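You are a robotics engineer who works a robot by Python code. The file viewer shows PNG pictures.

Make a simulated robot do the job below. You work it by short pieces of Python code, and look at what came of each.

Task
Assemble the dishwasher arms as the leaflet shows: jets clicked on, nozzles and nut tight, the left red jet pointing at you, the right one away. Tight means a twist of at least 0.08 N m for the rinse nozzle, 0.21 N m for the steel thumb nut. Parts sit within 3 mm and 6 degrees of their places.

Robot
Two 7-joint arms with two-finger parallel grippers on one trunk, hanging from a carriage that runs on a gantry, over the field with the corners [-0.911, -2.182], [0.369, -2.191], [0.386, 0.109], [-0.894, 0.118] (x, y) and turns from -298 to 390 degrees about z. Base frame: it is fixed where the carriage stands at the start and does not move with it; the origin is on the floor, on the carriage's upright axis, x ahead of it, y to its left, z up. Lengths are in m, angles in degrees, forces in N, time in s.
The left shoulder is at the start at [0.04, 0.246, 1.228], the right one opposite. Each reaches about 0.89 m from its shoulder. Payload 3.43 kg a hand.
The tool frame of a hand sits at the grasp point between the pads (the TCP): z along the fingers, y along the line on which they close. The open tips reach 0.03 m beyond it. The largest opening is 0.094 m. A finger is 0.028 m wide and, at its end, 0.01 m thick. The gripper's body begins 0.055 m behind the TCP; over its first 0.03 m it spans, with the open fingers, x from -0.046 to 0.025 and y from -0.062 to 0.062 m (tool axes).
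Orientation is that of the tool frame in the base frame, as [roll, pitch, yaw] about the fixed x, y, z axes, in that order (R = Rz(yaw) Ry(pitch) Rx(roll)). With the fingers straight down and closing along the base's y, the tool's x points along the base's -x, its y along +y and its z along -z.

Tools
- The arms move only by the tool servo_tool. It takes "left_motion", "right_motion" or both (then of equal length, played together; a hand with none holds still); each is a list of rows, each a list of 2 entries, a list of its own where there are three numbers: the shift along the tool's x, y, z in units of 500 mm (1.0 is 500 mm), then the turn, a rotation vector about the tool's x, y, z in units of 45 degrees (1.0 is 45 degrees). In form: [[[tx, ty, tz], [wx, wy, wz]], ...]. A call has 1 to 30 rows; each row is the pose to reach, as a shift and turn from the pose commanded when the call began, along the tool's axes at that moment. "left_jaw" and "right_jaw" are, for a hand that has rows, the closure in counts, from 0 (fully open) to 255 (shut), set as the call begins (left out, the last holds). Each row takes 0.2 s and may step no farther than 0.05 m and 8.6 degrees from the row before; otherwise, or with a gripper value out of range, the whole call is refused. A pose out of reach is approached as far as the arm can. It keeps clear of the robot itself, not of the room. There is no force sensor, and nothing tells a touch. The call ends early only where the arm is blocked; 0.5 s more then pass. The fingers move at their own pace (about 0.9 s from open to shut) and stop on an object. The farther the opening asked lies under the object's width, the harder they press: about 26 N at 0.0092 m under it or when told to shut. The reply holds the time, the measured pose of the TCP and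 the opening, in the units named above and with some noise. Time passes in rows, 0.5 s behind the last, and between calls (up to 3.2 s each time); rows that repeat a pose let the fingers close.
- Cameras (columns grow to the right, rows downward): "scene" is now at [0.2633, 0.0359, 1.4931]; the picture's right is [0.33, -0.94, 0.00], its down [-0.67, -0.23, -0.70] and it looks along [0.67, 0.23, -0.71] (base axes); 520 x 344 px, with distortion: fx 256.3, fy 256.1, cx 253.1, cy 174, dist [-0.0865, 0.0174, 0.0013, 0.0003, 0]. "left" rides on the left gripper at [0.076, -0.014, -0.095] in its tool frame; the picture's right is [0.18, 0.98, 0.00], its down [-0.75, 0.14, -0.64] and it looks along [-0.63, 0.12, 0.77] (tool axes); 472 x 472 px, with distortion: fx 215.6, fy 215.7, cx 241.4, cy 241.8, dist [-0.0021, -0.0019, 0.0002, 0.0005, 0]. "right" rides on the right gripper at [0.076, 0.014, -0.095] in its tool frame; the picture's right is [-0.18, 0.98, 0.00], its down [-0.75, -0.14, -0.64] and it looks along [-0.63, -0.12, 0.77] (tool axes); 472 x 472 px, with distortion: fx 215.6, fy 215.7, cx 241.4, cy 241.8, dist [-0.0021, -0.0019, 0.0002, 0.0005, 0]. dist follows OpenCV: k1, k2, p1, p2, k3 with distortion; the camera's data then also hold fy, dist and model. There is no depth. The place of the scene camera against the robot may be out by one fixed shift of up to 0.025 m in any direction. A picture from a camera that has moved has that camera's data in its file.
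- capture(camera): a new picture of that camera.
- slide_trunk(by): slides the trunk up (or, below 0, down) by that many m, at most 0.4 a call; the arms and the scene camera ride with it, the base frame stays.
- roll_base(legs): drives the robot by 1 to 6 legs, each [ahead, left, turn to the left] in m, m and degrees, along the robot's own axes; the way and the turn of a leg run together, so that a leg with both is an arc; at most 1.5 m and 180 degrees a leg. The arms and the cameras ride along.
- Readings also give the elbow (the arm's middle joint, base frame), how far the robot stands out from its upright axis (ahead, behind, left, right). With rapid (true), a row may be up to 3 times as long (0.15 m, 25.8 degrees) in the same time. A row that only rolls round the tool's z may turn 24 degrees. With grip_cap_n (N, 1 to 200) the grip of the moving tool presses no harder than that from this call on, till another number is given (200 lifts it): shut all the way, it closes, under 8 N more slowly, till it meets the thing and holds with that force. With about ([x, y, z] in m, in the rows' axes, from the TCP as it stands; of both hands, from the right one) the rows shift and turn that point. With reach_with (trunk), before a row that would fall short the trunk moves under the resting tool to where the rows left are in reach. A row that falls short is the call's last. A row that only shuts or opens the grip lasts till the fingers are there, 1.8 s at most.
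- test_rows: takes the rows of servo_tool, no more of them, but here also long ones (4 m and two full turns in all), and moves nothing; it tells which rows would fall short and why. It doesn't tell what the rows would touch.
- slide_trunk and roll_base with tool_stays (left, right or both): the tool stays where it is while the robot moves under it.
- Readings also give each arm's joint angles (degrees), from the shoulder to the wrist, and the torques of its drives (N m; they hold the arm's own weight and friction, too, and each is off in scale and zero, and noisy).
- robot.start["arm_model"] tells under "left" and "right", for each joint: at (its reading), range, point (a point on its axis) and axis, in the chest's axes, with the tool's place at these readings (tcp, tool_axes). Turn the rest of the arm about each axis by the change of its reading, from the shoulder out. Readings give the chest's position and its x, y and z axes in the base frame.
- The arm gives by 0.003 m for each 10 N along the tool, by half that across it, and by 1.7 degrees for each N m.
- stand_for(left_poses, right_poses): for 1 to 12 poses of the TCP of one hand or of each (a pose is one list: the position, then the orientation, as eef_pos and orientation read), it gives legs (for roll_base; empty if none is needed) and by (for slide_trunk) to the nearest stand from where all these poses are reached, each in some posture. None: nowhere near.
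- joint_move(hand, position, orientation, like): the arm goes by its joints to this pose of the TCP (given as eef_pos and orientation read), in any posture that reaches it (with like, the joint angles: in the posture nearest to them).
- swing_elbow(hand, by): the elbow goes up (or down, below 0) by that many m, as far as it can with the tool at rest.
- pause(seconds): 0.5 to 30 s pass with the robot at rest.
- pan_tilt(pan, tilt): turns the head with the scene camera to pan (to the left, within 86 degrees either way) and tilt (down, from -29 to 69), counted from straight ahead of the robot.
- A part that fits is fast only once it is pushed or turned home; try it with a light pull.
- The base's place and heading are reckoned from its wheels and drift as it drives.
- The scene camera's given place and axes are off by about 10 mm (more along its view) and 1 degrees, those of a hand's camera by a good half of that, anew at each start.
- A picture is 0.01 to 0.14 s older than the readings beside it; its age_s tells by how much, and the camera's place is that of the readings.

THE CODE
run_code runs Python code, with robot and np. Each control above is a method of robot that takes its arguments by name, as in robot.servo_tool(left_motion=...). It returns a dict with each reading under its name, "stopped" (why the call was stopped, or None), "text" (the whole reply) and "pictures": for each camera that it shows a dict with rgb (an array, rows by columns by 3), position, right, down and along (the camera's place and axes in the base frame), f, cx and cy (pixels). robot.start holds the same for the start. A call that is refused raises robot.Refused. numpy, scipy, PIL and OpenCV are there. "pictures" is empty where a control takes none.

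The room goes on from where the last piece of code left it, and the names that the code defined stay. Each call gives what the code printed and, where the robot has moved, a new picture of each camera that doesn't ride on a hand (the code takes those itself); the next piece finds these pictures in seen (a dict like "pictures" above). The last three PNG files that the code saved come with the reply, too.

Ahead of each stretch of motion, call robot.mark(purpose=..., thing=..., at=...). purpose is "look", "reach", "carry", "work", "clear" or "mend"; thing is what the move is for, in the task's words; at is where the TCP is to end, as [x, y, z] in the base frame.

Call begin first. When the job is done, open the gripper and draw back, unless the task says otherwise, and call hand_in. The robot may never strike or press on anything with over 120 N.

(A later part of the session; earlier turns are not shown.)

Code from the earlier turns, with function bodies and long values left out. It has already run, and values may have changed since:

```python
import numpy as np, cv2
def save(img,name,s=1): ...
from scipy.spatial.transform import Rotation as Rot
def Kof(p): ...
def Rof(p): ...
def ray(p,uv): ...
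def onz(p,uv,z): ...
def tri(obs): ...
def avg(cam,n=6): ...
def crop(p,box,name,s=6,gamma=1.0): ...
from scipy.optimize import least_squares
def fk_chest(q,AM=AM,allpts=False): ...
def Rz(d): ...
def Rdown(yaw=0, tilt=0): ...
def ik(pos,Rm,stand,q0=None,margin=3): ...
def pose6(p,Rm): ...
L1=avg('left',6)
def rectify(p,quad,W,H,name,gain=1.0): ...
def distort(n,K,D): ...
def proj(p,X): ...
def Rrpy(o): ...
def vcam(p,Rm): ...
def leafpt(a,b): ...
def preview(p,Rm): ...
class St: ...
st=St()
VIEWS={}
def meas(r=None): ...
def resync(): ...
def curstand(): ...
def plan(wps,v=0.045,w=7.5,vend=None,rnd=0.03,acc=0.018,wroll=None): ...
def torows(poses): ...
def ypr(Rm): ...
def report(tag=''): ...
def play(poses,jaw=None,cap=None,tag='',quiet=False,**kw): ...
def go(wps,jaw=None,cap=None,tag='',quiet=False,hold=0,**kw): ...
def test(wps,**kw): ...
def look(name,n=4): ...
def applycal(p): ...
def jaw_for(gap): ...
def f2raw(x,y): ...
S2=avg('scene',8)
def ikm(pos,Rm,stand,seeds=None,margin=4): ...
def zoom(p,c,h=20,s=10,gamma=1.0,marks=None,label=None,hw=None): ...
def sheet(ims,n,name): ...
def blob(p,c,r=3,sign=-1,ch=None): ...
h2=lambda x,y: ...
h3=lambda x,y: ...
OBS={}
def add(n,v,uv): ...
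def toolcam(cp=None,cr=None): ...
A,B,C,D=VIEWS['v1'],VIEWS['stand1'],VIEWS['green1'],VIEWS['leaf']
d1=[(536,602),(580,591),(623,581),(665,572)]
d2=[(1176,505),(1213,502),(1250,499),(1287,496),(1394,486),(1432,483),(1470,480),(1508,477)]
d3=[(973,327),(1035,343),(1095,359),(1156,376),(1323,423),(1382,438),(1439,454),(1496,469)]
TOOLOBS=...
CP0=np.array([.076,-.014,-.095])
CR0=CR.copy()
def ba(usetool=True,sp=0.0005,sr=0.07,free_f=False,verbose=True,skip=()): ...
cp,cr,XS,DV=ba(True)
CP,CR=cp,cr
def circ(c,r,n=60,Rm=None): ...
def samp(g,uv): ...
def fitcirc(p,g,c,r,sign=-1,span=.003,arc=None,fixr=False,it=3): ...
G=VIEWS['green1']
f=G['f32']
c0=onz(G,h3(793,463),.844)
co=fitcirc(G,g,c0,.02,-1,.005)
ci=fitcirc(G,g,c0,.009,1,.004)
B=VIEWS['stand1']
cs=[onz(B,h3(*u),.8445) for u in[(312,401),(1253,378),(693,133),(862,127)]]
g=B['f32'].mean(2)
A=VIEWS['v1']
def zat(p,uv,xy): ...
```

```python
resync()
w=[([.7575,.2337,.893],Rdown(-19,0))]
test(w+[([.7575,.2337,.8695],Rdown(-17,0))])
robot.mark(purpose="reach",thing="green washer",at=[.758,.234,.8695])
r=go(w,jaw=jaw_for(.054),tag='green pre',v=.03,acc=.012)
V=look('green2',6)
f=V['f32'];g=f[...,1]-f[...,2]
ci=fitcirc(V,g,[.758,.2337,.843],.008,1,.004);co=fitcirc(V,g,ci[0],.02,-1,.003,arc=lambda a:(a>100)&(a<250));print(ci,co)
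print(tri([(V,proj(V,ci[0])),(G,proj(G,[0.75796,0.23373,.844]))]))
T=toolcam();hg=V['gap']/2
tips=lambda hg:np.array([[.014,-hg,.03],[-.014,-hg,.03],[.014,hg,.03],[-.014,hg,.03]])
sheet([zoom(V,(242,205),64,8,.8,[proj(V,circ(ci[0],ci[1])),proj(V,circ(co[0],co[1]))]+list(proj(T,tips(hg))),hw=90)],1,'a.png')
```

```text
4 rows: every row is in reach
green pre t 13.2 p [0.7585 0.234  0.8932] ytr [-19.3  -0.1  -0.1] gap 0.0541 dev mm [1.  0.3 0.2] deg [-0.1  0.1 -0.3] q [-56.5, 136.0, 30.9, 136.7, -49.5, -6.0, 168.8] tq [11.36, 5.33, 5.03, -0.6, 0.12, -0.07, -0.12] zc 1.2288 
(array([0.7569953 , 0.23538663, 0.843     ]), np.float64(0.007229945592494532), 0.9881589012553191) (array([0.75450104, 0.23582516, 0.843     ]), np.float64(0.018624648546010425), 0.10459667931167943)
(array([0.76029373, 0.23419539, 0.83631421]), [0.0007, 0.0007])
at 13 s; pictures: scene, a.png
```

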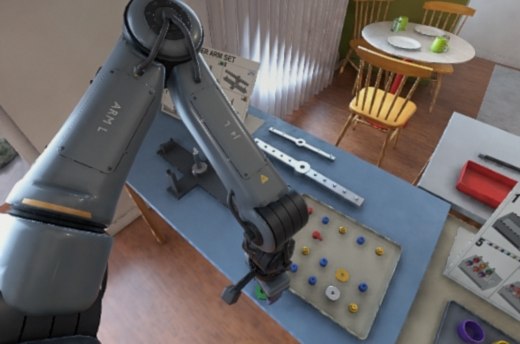

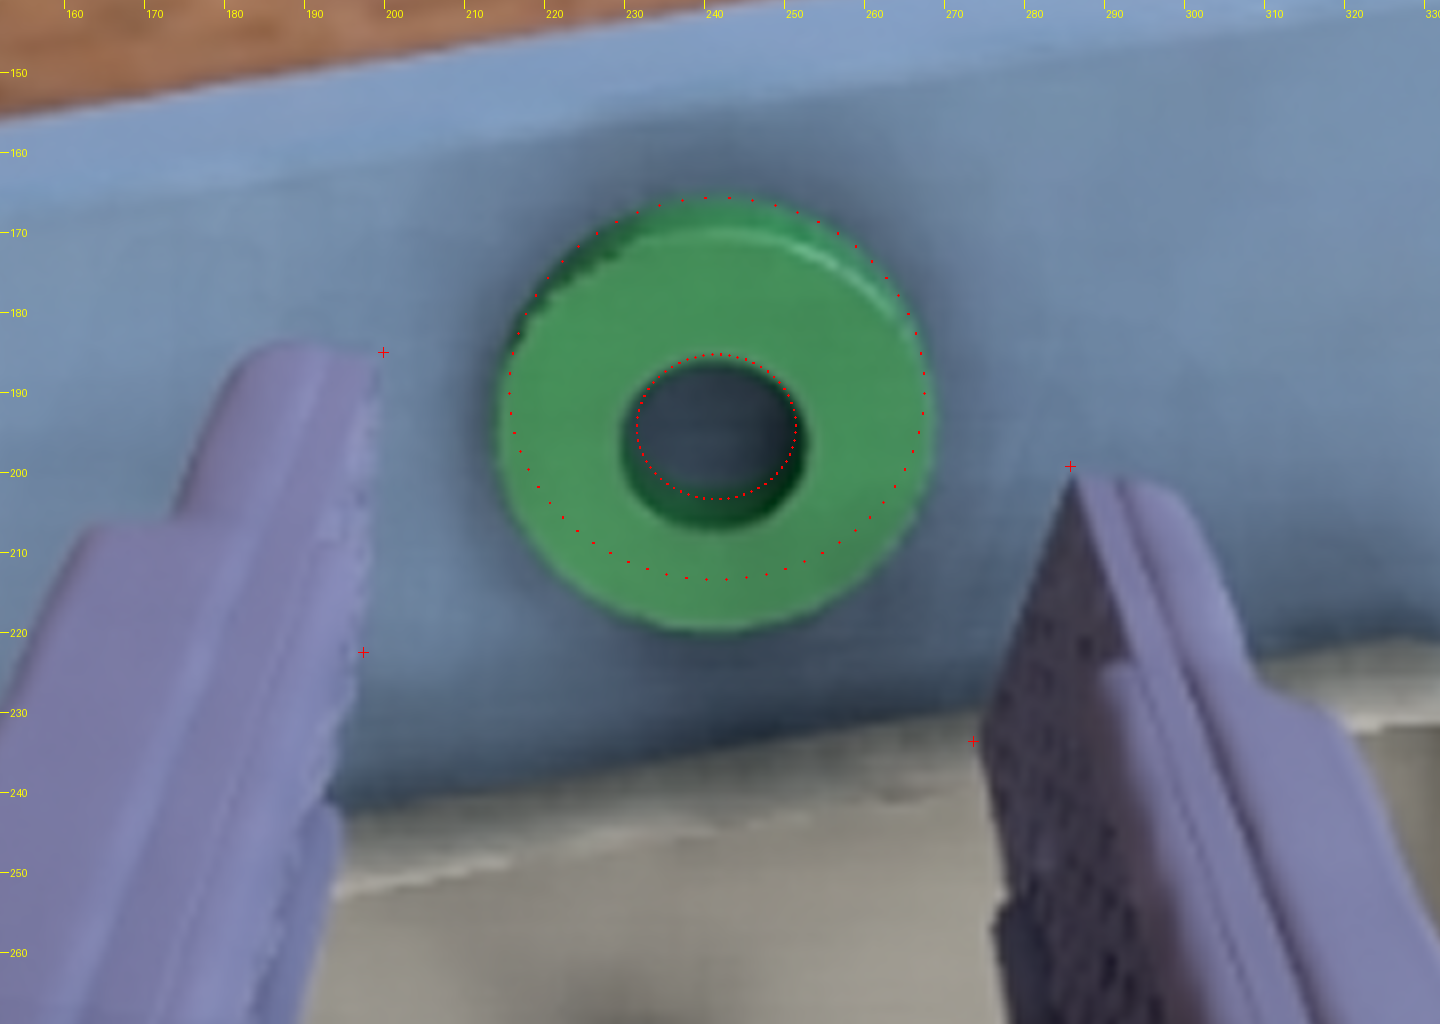

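```python
out=[]
for v in(G,V):
    c,rr,e=fitcirc(v,v['f32'][...,1],[.758,.2345,.8445],.0085,1,.003);print(c.round(4),rr,e);out.append((v,proj(v,c)))
print(tri(out))
```

```text
[0.7584 0.2336 0.8445] 0.00858953782607545 0.0995895377836814
[0.7581 0.2349 0.8445] 0.008610519650098016 0.07499499431670985
(array([0.75914946, 0.23413081, 0.84218353]), [0.0006, 0.0006])
at 13 s; pictures: none, as the robot has not moved
```

```python
def dev(): return meas()[0]-st.P
r=go([(np.array([.7580,.2348,.8697])-dev()*[.7,.7,.5],Rdown(-17.5,0))],tag='green down',v=.012,acc=.008,vend=.004)
V=look('green3',3)
c,rr,e=fitcirc(V,V['f32'][...,1],[.758,.2345,.8445],.0086,1,.003);print(c.round(4),rr,e,'in tool',(V['Rt'].T@(c-V['tcp'])).round(4))
sheet([zoom(V,(242,205),56,6,.8,[proj(V,circ(c,rr))],hw=80)],1,'a.png')
```

```text
green down t 14.0 p [0.7586 0.2335 0.8702] ytr [-17.7  -0.   -0. ] gap 0.0541 dev mm [ 1.3 -1.1  0.6] deg [-0.   0.  -0.2] q [-60.8, 137.0, 30.3, 134.7, -47.5, -9.0, 169.1] tq [11.92, 4.74, 4.68, -0.17, 0.08, -0.13, -0.1] zc 1.2288 
[0.7584 0.2343 0.8445] 0.008681349199121403 0.07212230021356365 in tool [0.0004 0.0008 0.0257]
at 14 s; pictures: scene, a.png
```

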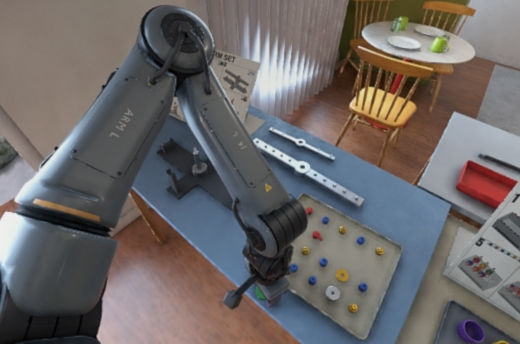

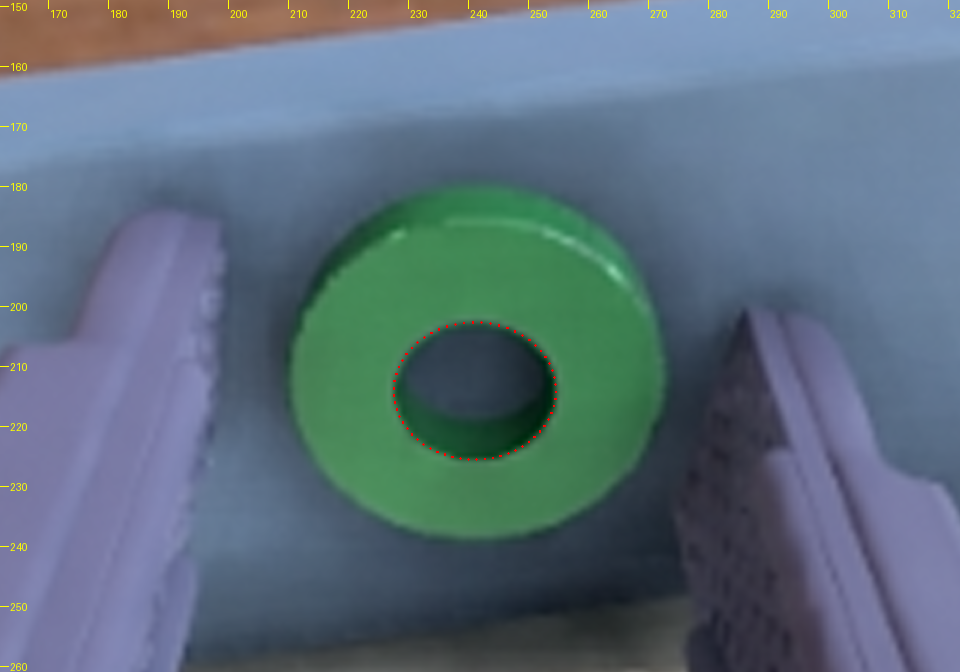

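```python
def grip(gap,cap=None,tag='grip',quiet=False,n=1):
    return play([(st.P.copy(),st.R.copy())]*n,jaw=jaw_for(gap),cap=cap,tag=tag,quiet=quiet)
robot.mark(purpose="reach",thing="green washer",at=[.758,.234,.8697])
grip(.031)
HUB=np.array([.9172,.6353])
w=[([.760,.237,.93],Rdown(-22,0)),([.80,.33,1.01],Rdown(-26,0)),([HUB[0]-.012,HUB[1]-.03,1.025],Rdown(-26,0)),([HUB[0],HUB[1],1.012],Rdown(-26,0))]
test(w)
if .035<st.r['left_finger_gap']<.043:
    robot.mark(purpose="carry",thing="green washer",at=[.917,.635,.906])
    go(w,tag='carry green',rnd=.04)
    V=look('hub1',6)
    sheet([zoom(V,(242,190),80,6,.8,hw=110)],1,'a.png')
```

```text
grip t 14.8 p [0.7584 0.235  0.8698] ytr [-17.7  -0.   -0. ] gap 0.0373 dev mm [1.1 0.4 0.2] deg [-0.   0.  -0.2] q [-60.7, 136.8, 30.2, 134.8, -47.5, -9.1, 169.0] tq [11.11, 5.12, 5.31, -0.4, 0.08, -0.06, -0.08] zc 1.2288 
13 rows: every row is in reach
carry green t 17.9 p [0.9187 0.6363 1.0147] ytr [-25.8  -0.   -0.2] gap 0.0373 dev mm [1.5 1.  2.7] deg [-0.2  0.1  0.2] q [-4.5, 116.5, -23.2, 84.6, -64.4, 29.0, 81.0] tq [6.7, 23.12, 6.5, -5.1, 0.11, -0.15, -0.08] zc 1.2268
at 18 s; pictures: scene, a.png
```

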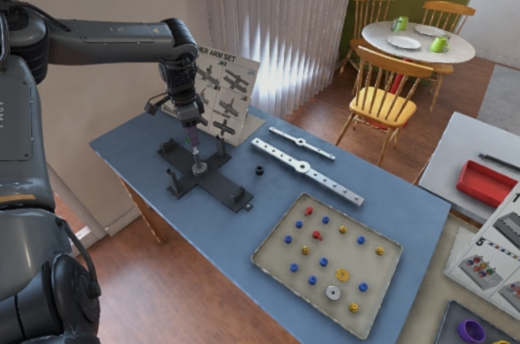

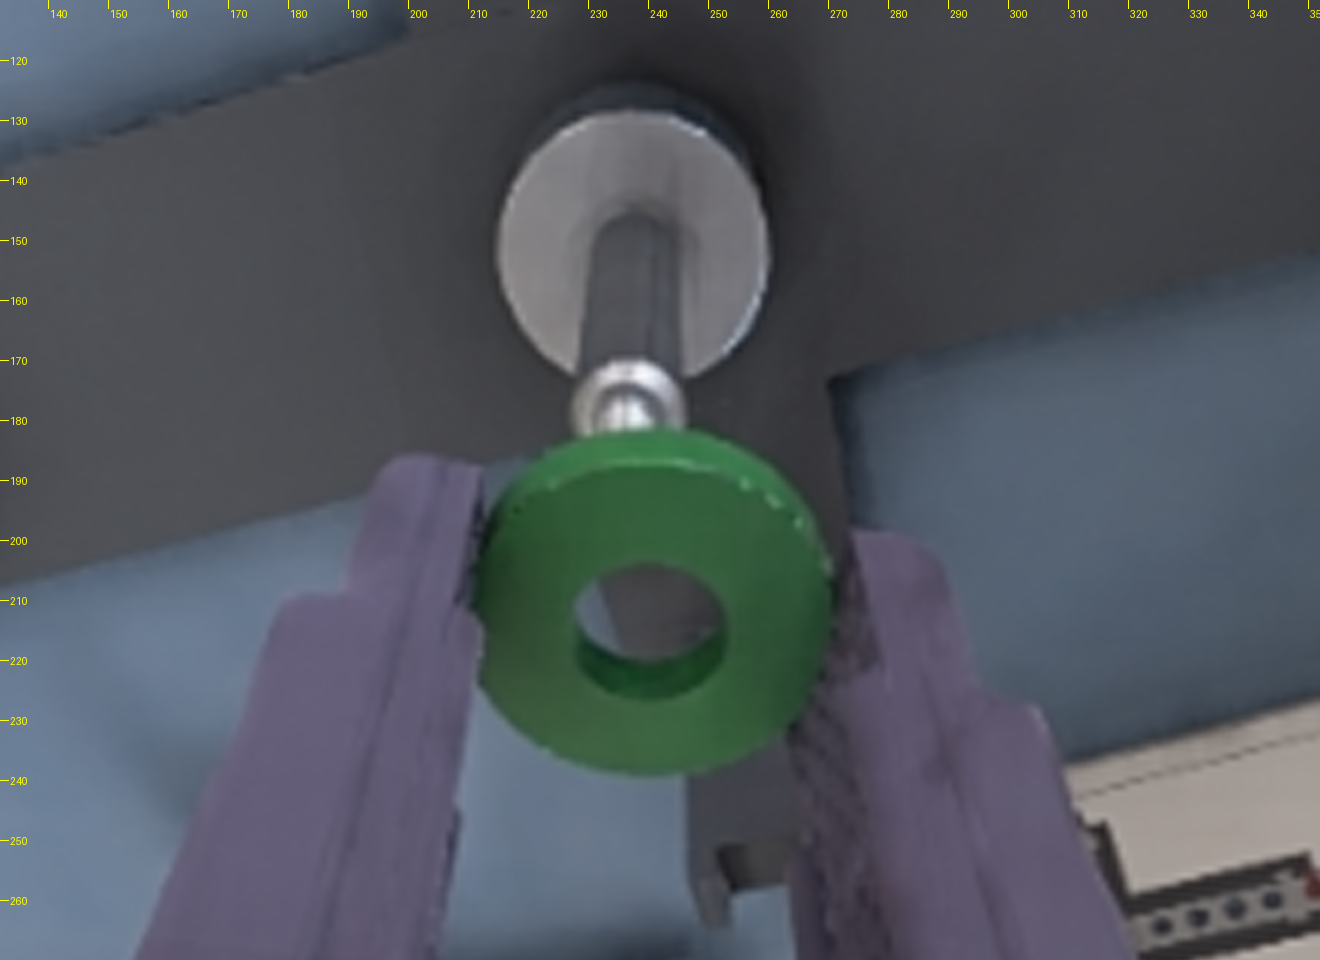

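```python
for n,v in VIEWS.items():
    print(n,((v['given'][0]-(v['tcp']+v['Rt']@CP0))*1e3).round(1),np.degrees(Rot.from_matrix(v['given'][1]@(v['Rt']@CR0).T).as_rotvec()).round(2))
def intool(v,X): return v['Rt'].T@(np.array(X)-v['tcp'])
g=V['f32'].mean(2)
for z in(.866,.869,.872):
    c,rr,e=fitcirc(V,g,[*HUB,z],.024,-1,.004,arc=lambda a:(a>10)&(a<300));print('flange',c.round(4),round(rr,4),e,end=' | ')
    cb,rb,e=fitcirc(B,B['f32'].mean(2),[*HUB,z],.024,-1,.004,arc=lambda a:(a>35)&(a<325));print(cb.round(4),round(rb,4))
print(tri([(V,proj(V,c)),(B,proj(B,cb))]))
for z in(.934,.938,.942):
    c,rr,e=fitcirc(V,g,onz(V,(236.7,178.5),z),.007,-1,.002,arc=lambda a:(a>60)&(a<250));print('shoulder',c.round(4),round(rr,4),e)
T=toolcam();T['f32']=V['f32']
cw,rw,e=fitcirc(T,V['f32'][...,1],[0,0,.0252],.0086,1,.003,arc=lambda a:(a>110)&(a<250));print('washer hole far edge',cw,rw,e)
cw,rw,e=fitcirc(T,V['f32'][...,1]-V['f32'][...,2],[0,0,.0252],.02,-1,.003,arc=lambda a:(a>120)&(a<240),fixr=True);print('washer outer far edge',cw,rw,e)
print(onz(T,(240.3,215.0),.0252),onz(T,(240.3,210.0),.0312))
```

```text
v1 [ 0.1 -1.4 -2.3] [-0.07  0.03 -0.01]
leaf [ 1.5  0.4 -1.3] [ 0.03 -0.17  0.13]
stand1 [-0.2 -0.4 -0.7] [-0.02 -0.1  -0.1 ]
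green1 [-0.4  0.9  0. ] [-0.01  0.07  0.21]
green2 [ 0.2 -1.4 -1.1] [-0.02  0.02  0.24]
green3 [-0.2  1.2 -0.9] [-0.08  0.18  0.08]
hub1 [ 0.4  2.1 -2.2] [-0.03  0.01 -0.  ]
flange [0.9183 0.6332 0.866 ] 0.0244 0.14504930547229963 | [0.9181 0.6352 0.866 ] 0.0244
flange [0.9174 0.6335 0.869 ] 0.0241 0.1430162722482345 | [0.9171 0.6352 0.869 ] 0.0241
flange [0.9165 0.6338 0.872 ] 0.0238 0.1403157124249421 | [0.9161 0.6352 0.872 ] 0.0239
(array([0.91295472, 0.63494792, 0.88255456]), [0.0003, 0.0003])
shoulder [0.9181 0.6334 0.934 ] 0.0079 0.11095514304226103
shoulder [0.9164 0.634  0.938 ] 0.0077 0.11104619400895328
shoulder [0.9147 0.6345 0.942 ] 0.0075 0.10748058425525163
washer hole far edge [-0.00048784  0.00017314  0.0252    ] 0.008467027615813734 0.09945431918453838
washer outer far edge [0.0000555  0.00017445 0.0252    ] 0.02 0.08716960775274016
[0.00034034 0.00021601 0.0252    ] [0.00037228 0.00021507 0.0312    ]
at 18 s; pictures: none, as the robot has not moved
```

```python
tgt=np.array([.9173,.6338,.976])
go([(tgt-dev()*[.8,.8,.5]+[0,0,.022],st.R),(tgt-dev()*[.8,.8,.5],st.R)],tag='green on stud',v=.015,acc=.008,vend=.003,rnd=.008)
V=look('hub2',6);g=V['f32'].mean(2)
c,rr,e=fitcirc(V,g,[*HUB,.869],.024,-1,.004,arc=lambda a:(a>30)&(a<280));print('flange',c.round(4),round(rr,4),e,'tool',intool(V,c).round(4))
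sheet([zoom(V,(242,190),56,8,.8,[proj(V,circ(c,rr)),proj(V,circ([c[0],c[1],.938],.0078)),proj(V,circ([c[0],c[1],.956],.004,20))],hw=70)],1,'a.png')
```

```text
green on stud t 18.9 p [0.918  0.6351 0.9763] ytr [-25.8  -0.   -0.1] gap 0.0373 dev mm [1.9 2.1 1.6] deg [-0.1  0.   0.2] q [-6.3, 112.9, -23.1, 84.9, -62.2, 25.3, 81.9] tq [5.58, 22.03, 7.05, -4.83, 0.17, -0.16, -0.05] zc 1.2268 
flange [0.9167 0.635  0.869 ] 0.0238 0.12572290583964912 tool [ 0.0011 -0.0004  0.1073]
at 19 s; pictures: scene, a.png
```

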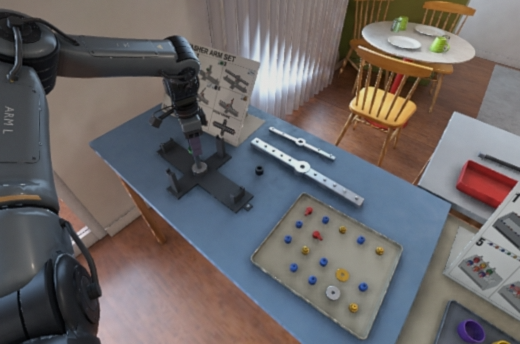

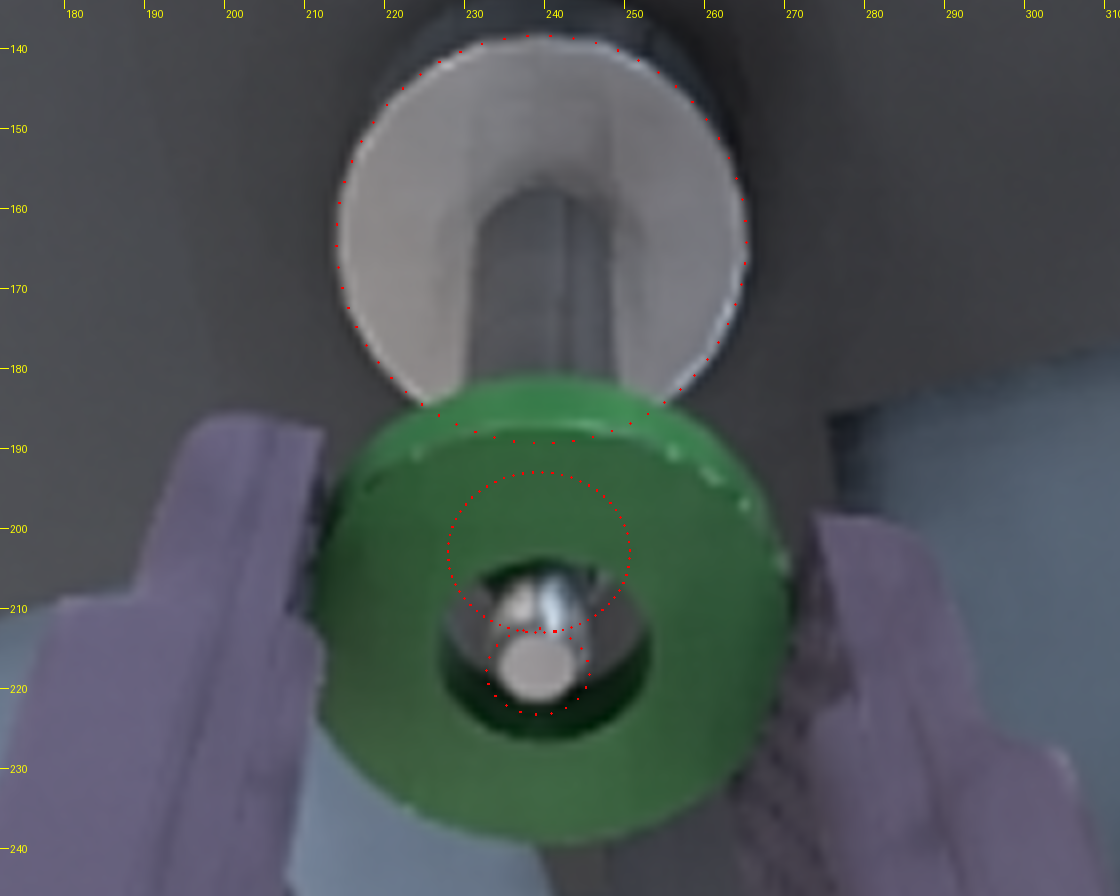

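```python
print('tip',tri([(V,(239.0,217.4)),(B,(245.6,183.6))]),zat(V,(239.0,217.4),c[:2]))
d=V['Rt']@np.array([.0009,-.0006,0]);p=st.P+d
robot.mark(purpose="carry",thing="green washer",at=[.917,.635,.906])
go([([p[0],p[1],.966],st.R),([p[0],p[1],.955],st.R)],tag='green thread',v=.008,acc=.006,vend=.006,rnd=.002)
V=look('hub3',3)
sheet([zoom(V,(242,200),50,6,.8,hw=70)],1,'a.png')
```

```text
tip (array([0.91621132, 0.63515398, 0.95623969]), [0.0002, 0.0002]) [0.9167 0.6349 0.9553]
green thread t 20.0 p [0.9159 0.6342 0.9554] ytr [-25.8  -0.1  -0.1] gap 0.0373 dev mm [0.9 1.3 0.4] deg [-0.   0.1  0.2] q [-7.9, 110.9, -22.6, 84.5, -61.0, 23.5, 82.0] tq [6.62, 22.6, 6.43, -4.59, 0.1, -0.16, -0.06] zc 1.2268
at 20 s; pictures: scene, a.png
```

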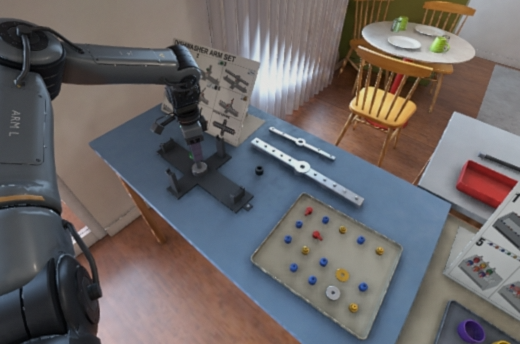

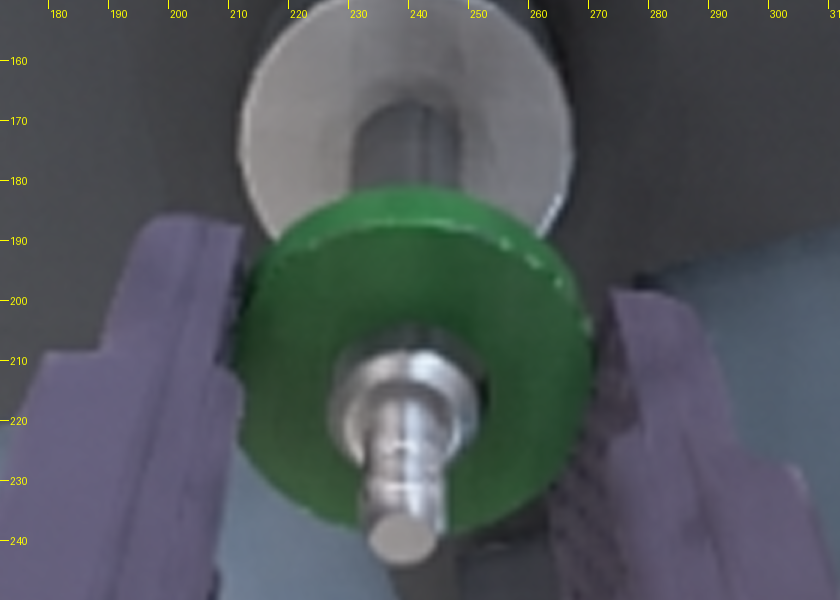

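```python
go([([st.P[0],st.P[1],.9050],st.R)],tag='green down',v=.02,acc=.01,vend=.005)
robot.mark(purpose="clear",thing="green washer",at=[.917,.635,1.0])
grip(.062)
go([([st.P[0],st.P[1],1.005],st.R)],tag='up',v=.04,acc=.02)
V=look('hub4',4)
A=VIEWS['v1'];D=VIEWS['leaf']
sheet([zoom(V,(242,170),50,6,.8,hw=110),zoom(A,(285,205),50,6,.8,hw=110)],1,'a.png')
sheet([zoom(D,(40,85),40,10,.8),zoom(S2,(300,150),40,10,.8)],2,'b.png')
```

```text
green down t 21.2 p [0.9165 0.6331 0.9067] ytr [-25.8  -0.   -0.1] gap 0.0375 dev mm [1.5 0.2 1.7] deg [-0.1  0.   0.2] q [-15.7, 106.3, -18.4, 82.6, -57.2, 19.9, 82.3] tq [6.86, 22.01, 6.23, -4.16, 0.12, -0.11, -0.07] zc 1.2289 
grip t 22.0 p [0.9166 0.6331 0.9067] ytr [-25.8  -0.   -0.1] gap 0.0618 dev mm [1.6 0.2 1.7] deg [-0.1  0.   0.2] q [-15.7, 106.3, -18.4, 82.6, -57.2, 19.9, 82.3] tq [6.41, 22.48, 6.34, -4.47, -0.01, -0.1, -0.1] zc 1.2289 
up t 23.3 p [0.9152 0.6342 1.0076] ytr [-25.8  -0.   -0.1] gap 0.0618 dev mm [0.2 1.3 2.6] deg [-0.1  0.   0.2] q [-3.7, 115.3, -23.7, 85.3, -64.4, 27.5, 81.2] tq [5.75, 22.44, 6.98, -5.45, 0.12, -0.03, -0.12] zc 1.2289
at 23 s; pictures: scene, a.png, b.png
```

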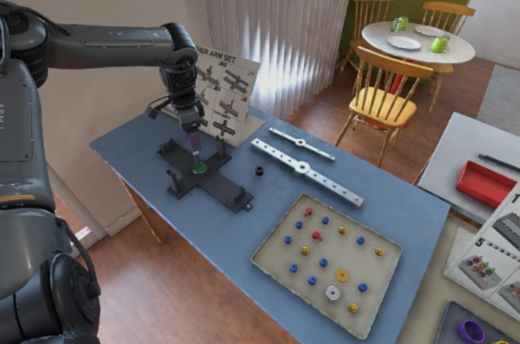

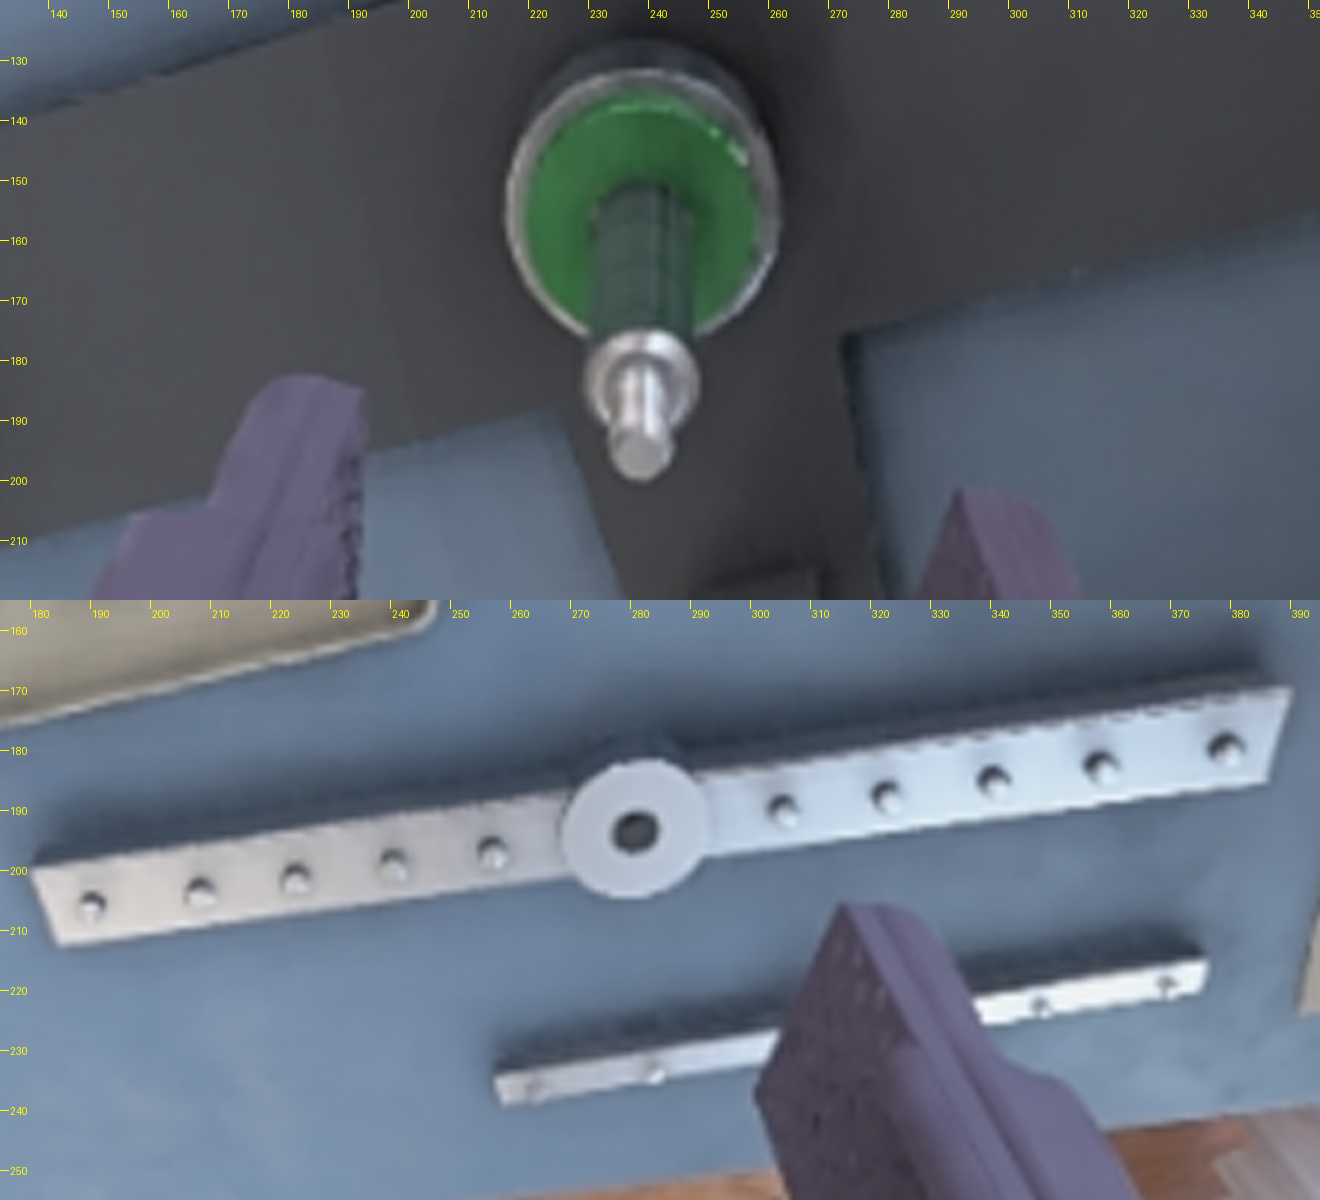

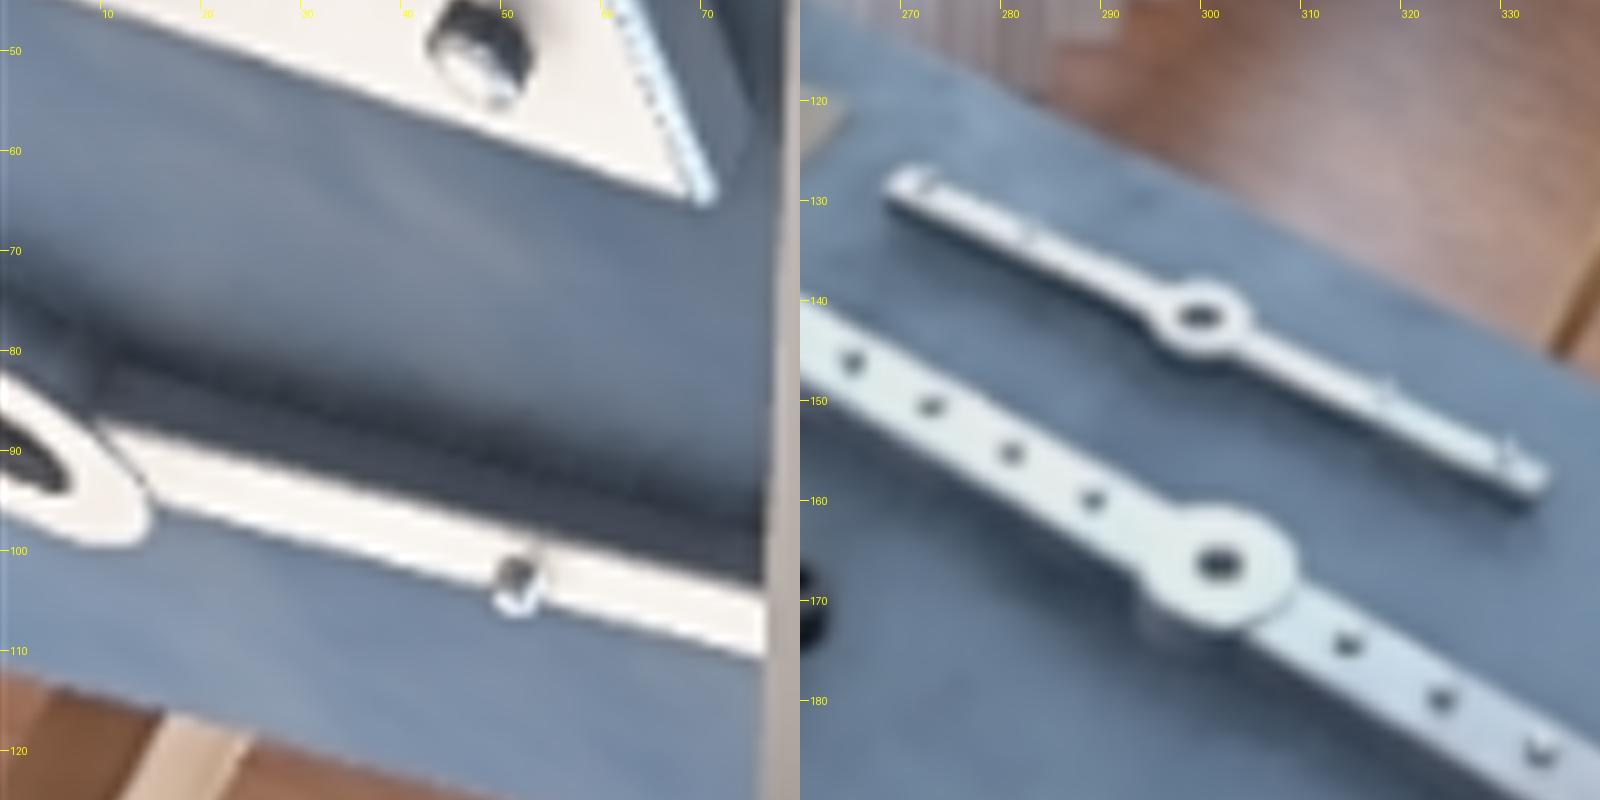

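```python
print('long hub',onz(A,(280.7,193.6),.860).round(4),fitcirc(A,A['f32'].mean(2),onz(A,(280.7,193.6),.860),.009,1,.003))
print('corners',[onz(A,u,.8565).round(4).tolist() for u in[(180.2,199.8),(184.5,212.5),(390.2,169.6),(386.5,185.3)]])
st_uv=[(190.3,206),(208.3,203.6),(224.2,201.4),(240.5,199.3),(257,197.3),(305.4,189.9),(322.7,187.6),(340.5,185),(358.5,182.6),(379.2,179.7)]
print(np.array([onz(A,u,.8595) for u in st_uv]).round(4))
print('short stud',tri([(A,(348.3,222.8)),(D,(52,103.3))]))
print('short',[onz(A,u,.849).round(4).tolist() for u in[(257.3,234.2),(258.8,239),(376.3,214.6),(375.3,220.3)]])
print('short studs',[onz(A,u,.852).round(4).tolist() for u in[(264,236.3),(284,233.5),(348.3,222.8),(369.3,219.4)]])
seeds=[[-63,139,4,52,-37,54,60],st.r['left_joint angles']]
for h in(-20,-30,-40,-50,-60):
  for zc in(1.227,1.15,1.08):
    print(h,zc,[f"{n}:{ikm(p,Rdown(yw),(.3736,.099,h,zc),seeds=seeds,margin=3)[1]:.0f}" for n,p,yw in[('long',[1.143,.386,.872],-90),('short',[1.245,.47,.872],-90),('hub',[.917,.635,1.0],-90),('hubs',[.917,.635,1.0],0)]])
```

```text
long hub [1.1388 0.3812 0.86  ] (array([1.13910591, 0.38156533, 0.86      ]), np.float64(0.00814379762706219), 0.21116398706332418)
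corners [[1.1188, 0.1685, 0.8565], [1.1509, 0.1669, 0.8565], [1.1249, 0.5956, 0.8565], [1.1585, 0.597, 0.8565]]
[[1.1355 0.1861 0.8595]
 [1.1364 0.2261 0.8595]
 [1.137  0.2611 0.8595]
 [1.1379 0.2963 0.8595]
 [1.1392 0.3315 0.8595]
 [1.1392 0.432  0.8595]
 [1.14   0.4669 0.8595]
 [1.1403 0.5023 0.8595]
 [1.141  0.5375 0.8595]
 [1.1416 0.5775 0.8595]]
short stud (array([1.24287343, 0.53338865, 0.85611436]), [0.0, 0.0])
short [[1.2458, 0.3199, 0.849], [1.2617, 0.3217, 0.849], [1.2356, 0.5973, 0.849], [1.2519, 0.5986, 0.849]]
short studs [[1.2528, 0.3355, 0.852], [1.2524, 0.3846, 0.852], [1.2461, 0.5354, 0.852], [1.2445, 0.5823, 0.852]]
-20 1.227 ['long:64', 'short:137', 'hub:0', 'hubs:0']
-20 1.15 ['long:34', 'short:106', 'hub:0', 'hubs:0']
-20 1.08 ['long:24', 'short:90', 'hub:0', 'hubs:0']
-30 1.227 ['long:23', 'short:100', 'hub:0', 'hubs:0']
-30 1.15 ['long:0', 'short:69', 'hub:0', 'hubs:0']
-30 1.08 ['long:0', 'short:49', 'hub:0', 'hubs:0']
-40 1.227 ['long:0', 'short:66', 'hub:0', 'hubs:0']
-40 1.15 ['long:0', 'short:38', 'hub:0', 'hubs:0']
-40 1.08 ['long:0', 'short:20', 'hub:0', 'hubs:0']
-50 1.227 ['long:0', 'short:40', 'hub:0', 'hubs:0']
-50 1.15 ['long:0', 'short:14', 'hub:0', 'hubs:0']
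-50 1.08 ['long:0', 'short:1', 'hub:0', 'hubs:0']
-60 1.227 ['long:0', 'short:23', 'hub:0', 'hubs:0']
-60 1.15 ['long:0', 'short:3', 'hub:19', 'hubs:19']
-60 1.08 ['long:0', 'short:0', 'hub:21', 'hubs:21']
at 23 s; pictures: none, as the robot has not moved
```

```python
tg=[('long',[1.139,.3815,.872],-90),('longup',[1.139,.3815,.95],-90),('L0',[.918,.83,.935],0),('L0up',[.918,.83,1.0],0),('R0',[.916,.44,.93],0),('b1',[.847,.212,.877],-30),('b2',[.85,.158,.877],-30),('b5',[.912,.056,.877],-30),('b8',[1.02,.115,.877],-30),('r2',[1.01,.272,.877],0),('r1',[.96,.19,.877],-100)]
for h,zc in[(-40,1.227),(-35,1.19),(-32,1.17)]:
    print(h,zc)
    for n,p,yw in tg:
        q,e=ikm(p,Rdown(yw),(.3736,.099,h,zc),seeds=[[-30,125,10,90,-60,30,100+yw],st.r['left_joint angles']],margin=3);print('  ',n,q.round(0),round(e,1))
```

```text
-40 1.227
   long [-60. 117.  11.  63. -45.  33.  44.] 0.0
   longup [-46. 115.   9.  65. -60.  32.  36.] 0.0
   L0 [  39.  104. -120.   38.  -21.   61.  105.] 0.0
   L0up [  27.  109. -105.   39.  -32.   65.   95.] 0.0
   R0 [ 29. 122. -66. 117. -49.  12. 136.] 0.0
   b1 [-36. 106.   8. 133. -60.  -9. 147.] 0.0
   b2 [-49. 121.  19. 130. -51.  -5. 157.] 0.0
   b5 [-62. 136.  33. 111. -50.   6. 160.] 0.0
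   b8 [-62. 130.  29.  94. -50.  15. 140.] 0.0
   r2 [-46. 102.  22. 100. -65.   4. 147.] 0.0
   r1 [-48. 117.  18. 111. -53.   5.  68.] 0.0
-35 1.19
   long [-62. 123.  17.  61. -50.  36.  42.] 0.0
   longup [-51. 125.  14.  62. -61.  38.  37.] 0.0
   L0 [ 12. 103. -82.  35. -43.  61.  87.] 0.0
   L0up [  5. 108. -77.  35. -48.  67.  84.] 0.0
   R0 [ 21. 122. -50. 117. -55.  16. 137.] 0.0
   b1 [-38. 118.  15. 133. -56.  -1. 150.] 0.0
   b2 [-48. 128.  25. 129. -53.   2. 159.] 0.0
   b5 [-60. 142.  38. 109. -52.  12. 159.] 0.0
   b8 [-62. 137.  33.  92. -53.  19. 140.] 0.0
   r2 [-45. 115.  19. 100. -59.  13. 152.] 0.0
   r1 [-49. 125.  23. 110. -54.  11.  70.] 0.0
-32 1.17
   long [-63. 129.  17.  59. -50.  39.  43.] 0.0
   longup [-53. 130.  15.  59. -61.  42.  37.] 0.0
   L0 [-15. 101. -52.  28. -56.  63.  77.] 0.0
   L0up [-10. 109. -62.  33. -52.  69.  81.] 0.0
   R0 [ 14. 122. -39. 116. -57.  18. 138.] 0.0
   b1 [-40. 121.  22. 132. -58.   3. 151.] 0.0
   b2 [-47. 132.  28. 128. -53.   6. 159.] 0.0
   b5 [-61. 144.  44. 107. -56.  14. 158.] 0.0
   b8 [-62. 141.  36.  89. -55.  22. 139.] 0.0
   r2 [-47. 121.  22.  99. -58.  16. 154.] 0.0
   r1 [-50. 129.  27. 109. -55.  14.  70.] 0.0
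at 23 s; pictures: none, as the robot has not moved
```

```python
def chestT(r): return np.array(r['chest position']),np.array(r['chest axes'])
def ride(fn,**kw):
    p0,R0=meas();dp=R0.T@(st.P-p0);dR=R0.T@st.R
    r=fn(**kw);st.r=r;p1,R1=meas();st.P=p1+R1@dp;st.R=R1@dR;report('ride');print(r['robot x, y, heading'],curstand(),r['stopped']);return r
robot.mark(purpose="reach",thing="long wash arm",at=[1.139,.3815,.872])
ride(robot.roll_base,legs=[[0,0,-18]])
resync()
w=[([1.136,.3815,.965],Rdown(-91,0))]
test(w+[([1.139,.3815,.871],Rdown(-91,0))])
go(w,jaw=jaw_for(.074),tag='over long')
V=look('long1',6)
save(V['rgb'][:320],'a.png',3.2)
```

```text
ride t 24.8 p [1.0536 0.4442 1.0074] ytr [-43.8  -0.   -0.1] gap 0.0618 dev mm [0.6 1.2 2.6] deg [-0.1  0.1  0.2] q [-3.8, 115.3, -23.6, 85.3, -64.4, 27.5, 81.2] tq [6.56, 22.12, 6.36, -4.82, 0.17, -0.03, -0.14] zc 1.2289 
[0.374, 0.0962, -37.5] (0.373, 0.0981, np.float64(37.863426105462516), 1.2289) None
10 rows: every row is in reach
over long t 27.0 p [1.1372 0.3799 0.9644] ytr [-91.2  -0.1  -0.3] gap 0.0745 dev mm [ 1.2 -1.6 -0.6] deg [ 0.1  0.3 -0.2] q [-44.5, 125.4, -4.0, 68.7, -44.7, 40.9, 46.8] tq [12.39, 15.11, 3.57, -7.04, 0.02, -0.21, -0.02] zc 1.2289
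at 27 s; pictures: scene, a.png
```

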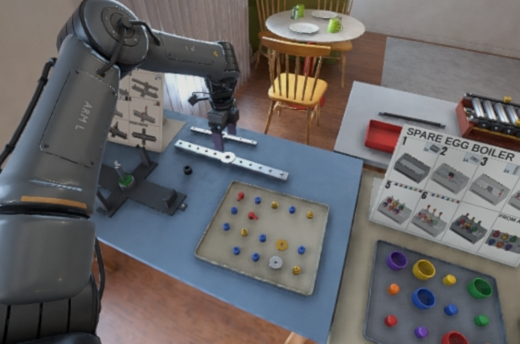

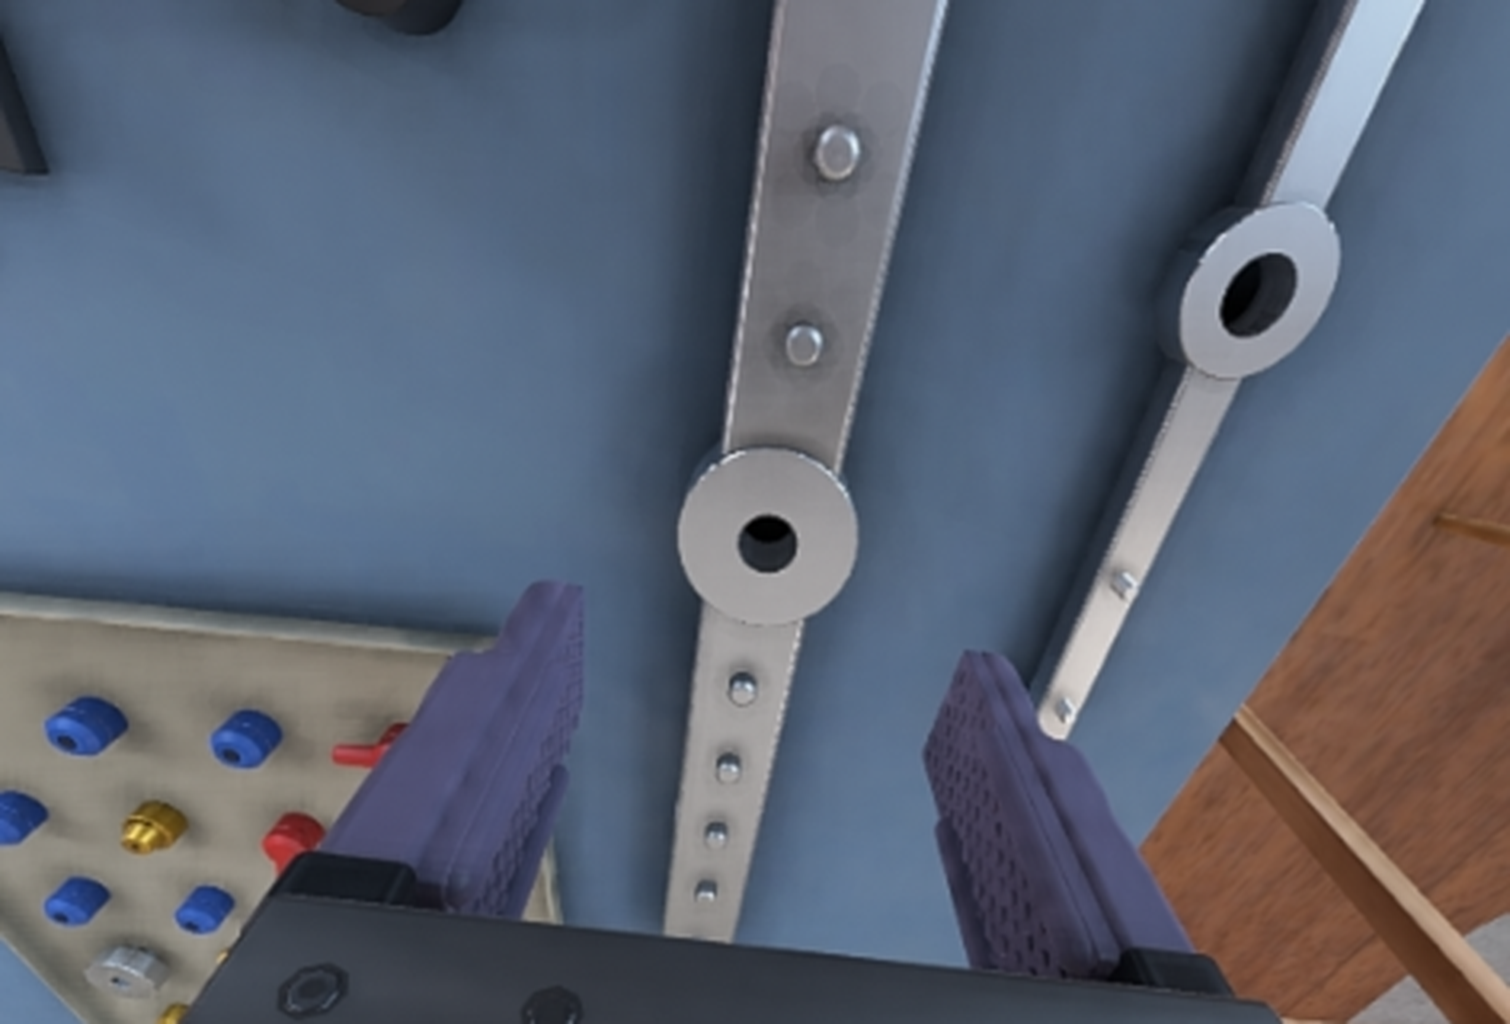

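```python
def curstand():
    r=st.r;c=r['chest position'];ax=r['chest axes'];return (c[0],c[1],float(np.degrees(np.arctan2(ax[0][1],ax[0][0]))),c[2])
g=V['f32'].mean(2)
for z in(.858,.861):
    c0=onz(V,h3(768,543),z)
    ci=fitcirc(V,g,c0,.008,1,.003);co=fitcirc(V,g,c0,.025,-1,.003,arc=lambda a:(abs(a-180)<45)|(a<45)|(a>315));print(ci,co)
su=[(838,156),(804,346),(742,692),(728,772),(715,838),(705,896)]
X=np.array([onz(V,h3(*u),.864) for u in su]);print(X.round(4),np.degrees(np.polyfit(X[:,1],X[:,0],1)[0]))
for n,u in dict(b3=(69,740),b6=(233,755),b2=(65,913),b4=(197,921)).items():
    print(n,onz(V,blob(V,h3(*u),2.7,-1,2),.8587).round(4),XS[n].round(4))
c0=onz(V,h3(1259,294),.853);print('short hub',fitcirc(V,g,c0,.009,1,.003),fitcirc(V,g,c0,.018,-1,.003))
sheet([zoom(V,h3(838,153),20,14,.8),zoom(V,h3(742,690),20,14,.8),zoom(V,h3(1123,583),20,14,.8),zoom(V,h3(85,727),20,14,.8),zoom(V,h3(155,827),20,14,.8),zoom(V,h3(125,972),20,14,.8)],3,'a.png')
```

```text
(array([1.13658125, 0.37786529, 0.858     ]), np.float64(0.008635945965429888), 0.07409043105779249) (array([1.13658402, 0.37823086, 0.858     ]), np.float64(0.026291740904658727), 0.12843319461848765)
(array([1.13642274, 0.3790288 , 0.861     ]), np.float64(0.008502891950429909), 0.07276439117508861) (array([1.1364228 , 0.37939077, 0.861     ]), np.float64(0.025895778989364262), 0.1269654045770647)
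[[1.138  0.464  0.864 ]
 [1.1374 0.4295 0.864 ]
 [1.1356 0.3298 0.864 ]
 [1.1351 0.295  0.864 ]
 [1.134  0.2606 0.864 ]
 [1.1335 0.2253 0.864 ]] 1.0802376105640374
b3 [0.8977 0.2664 0.8587] [0.9009 0.2678 0.8584]
b6 [0.9546 0.2693 0.8587] [0.9579 0.271  0.8589]
b2 [0.8456 0.1564 0.8587] [0.8496 0.1584 0.8582]
b4 [0.9024 0.1595 0.8587] [0.9066 0.1617 0.8586]
short hub (array([1.24528337, 0.45614376, 0.853     ]), np.float64(0.008541344848802509), 0.0831902415631272) (array([1.24509374, 0.45629515, 0.853     ]), np.float64(0.0178415872729996), 0.21648943898880404)
at 27 s; pictures: a.png
```

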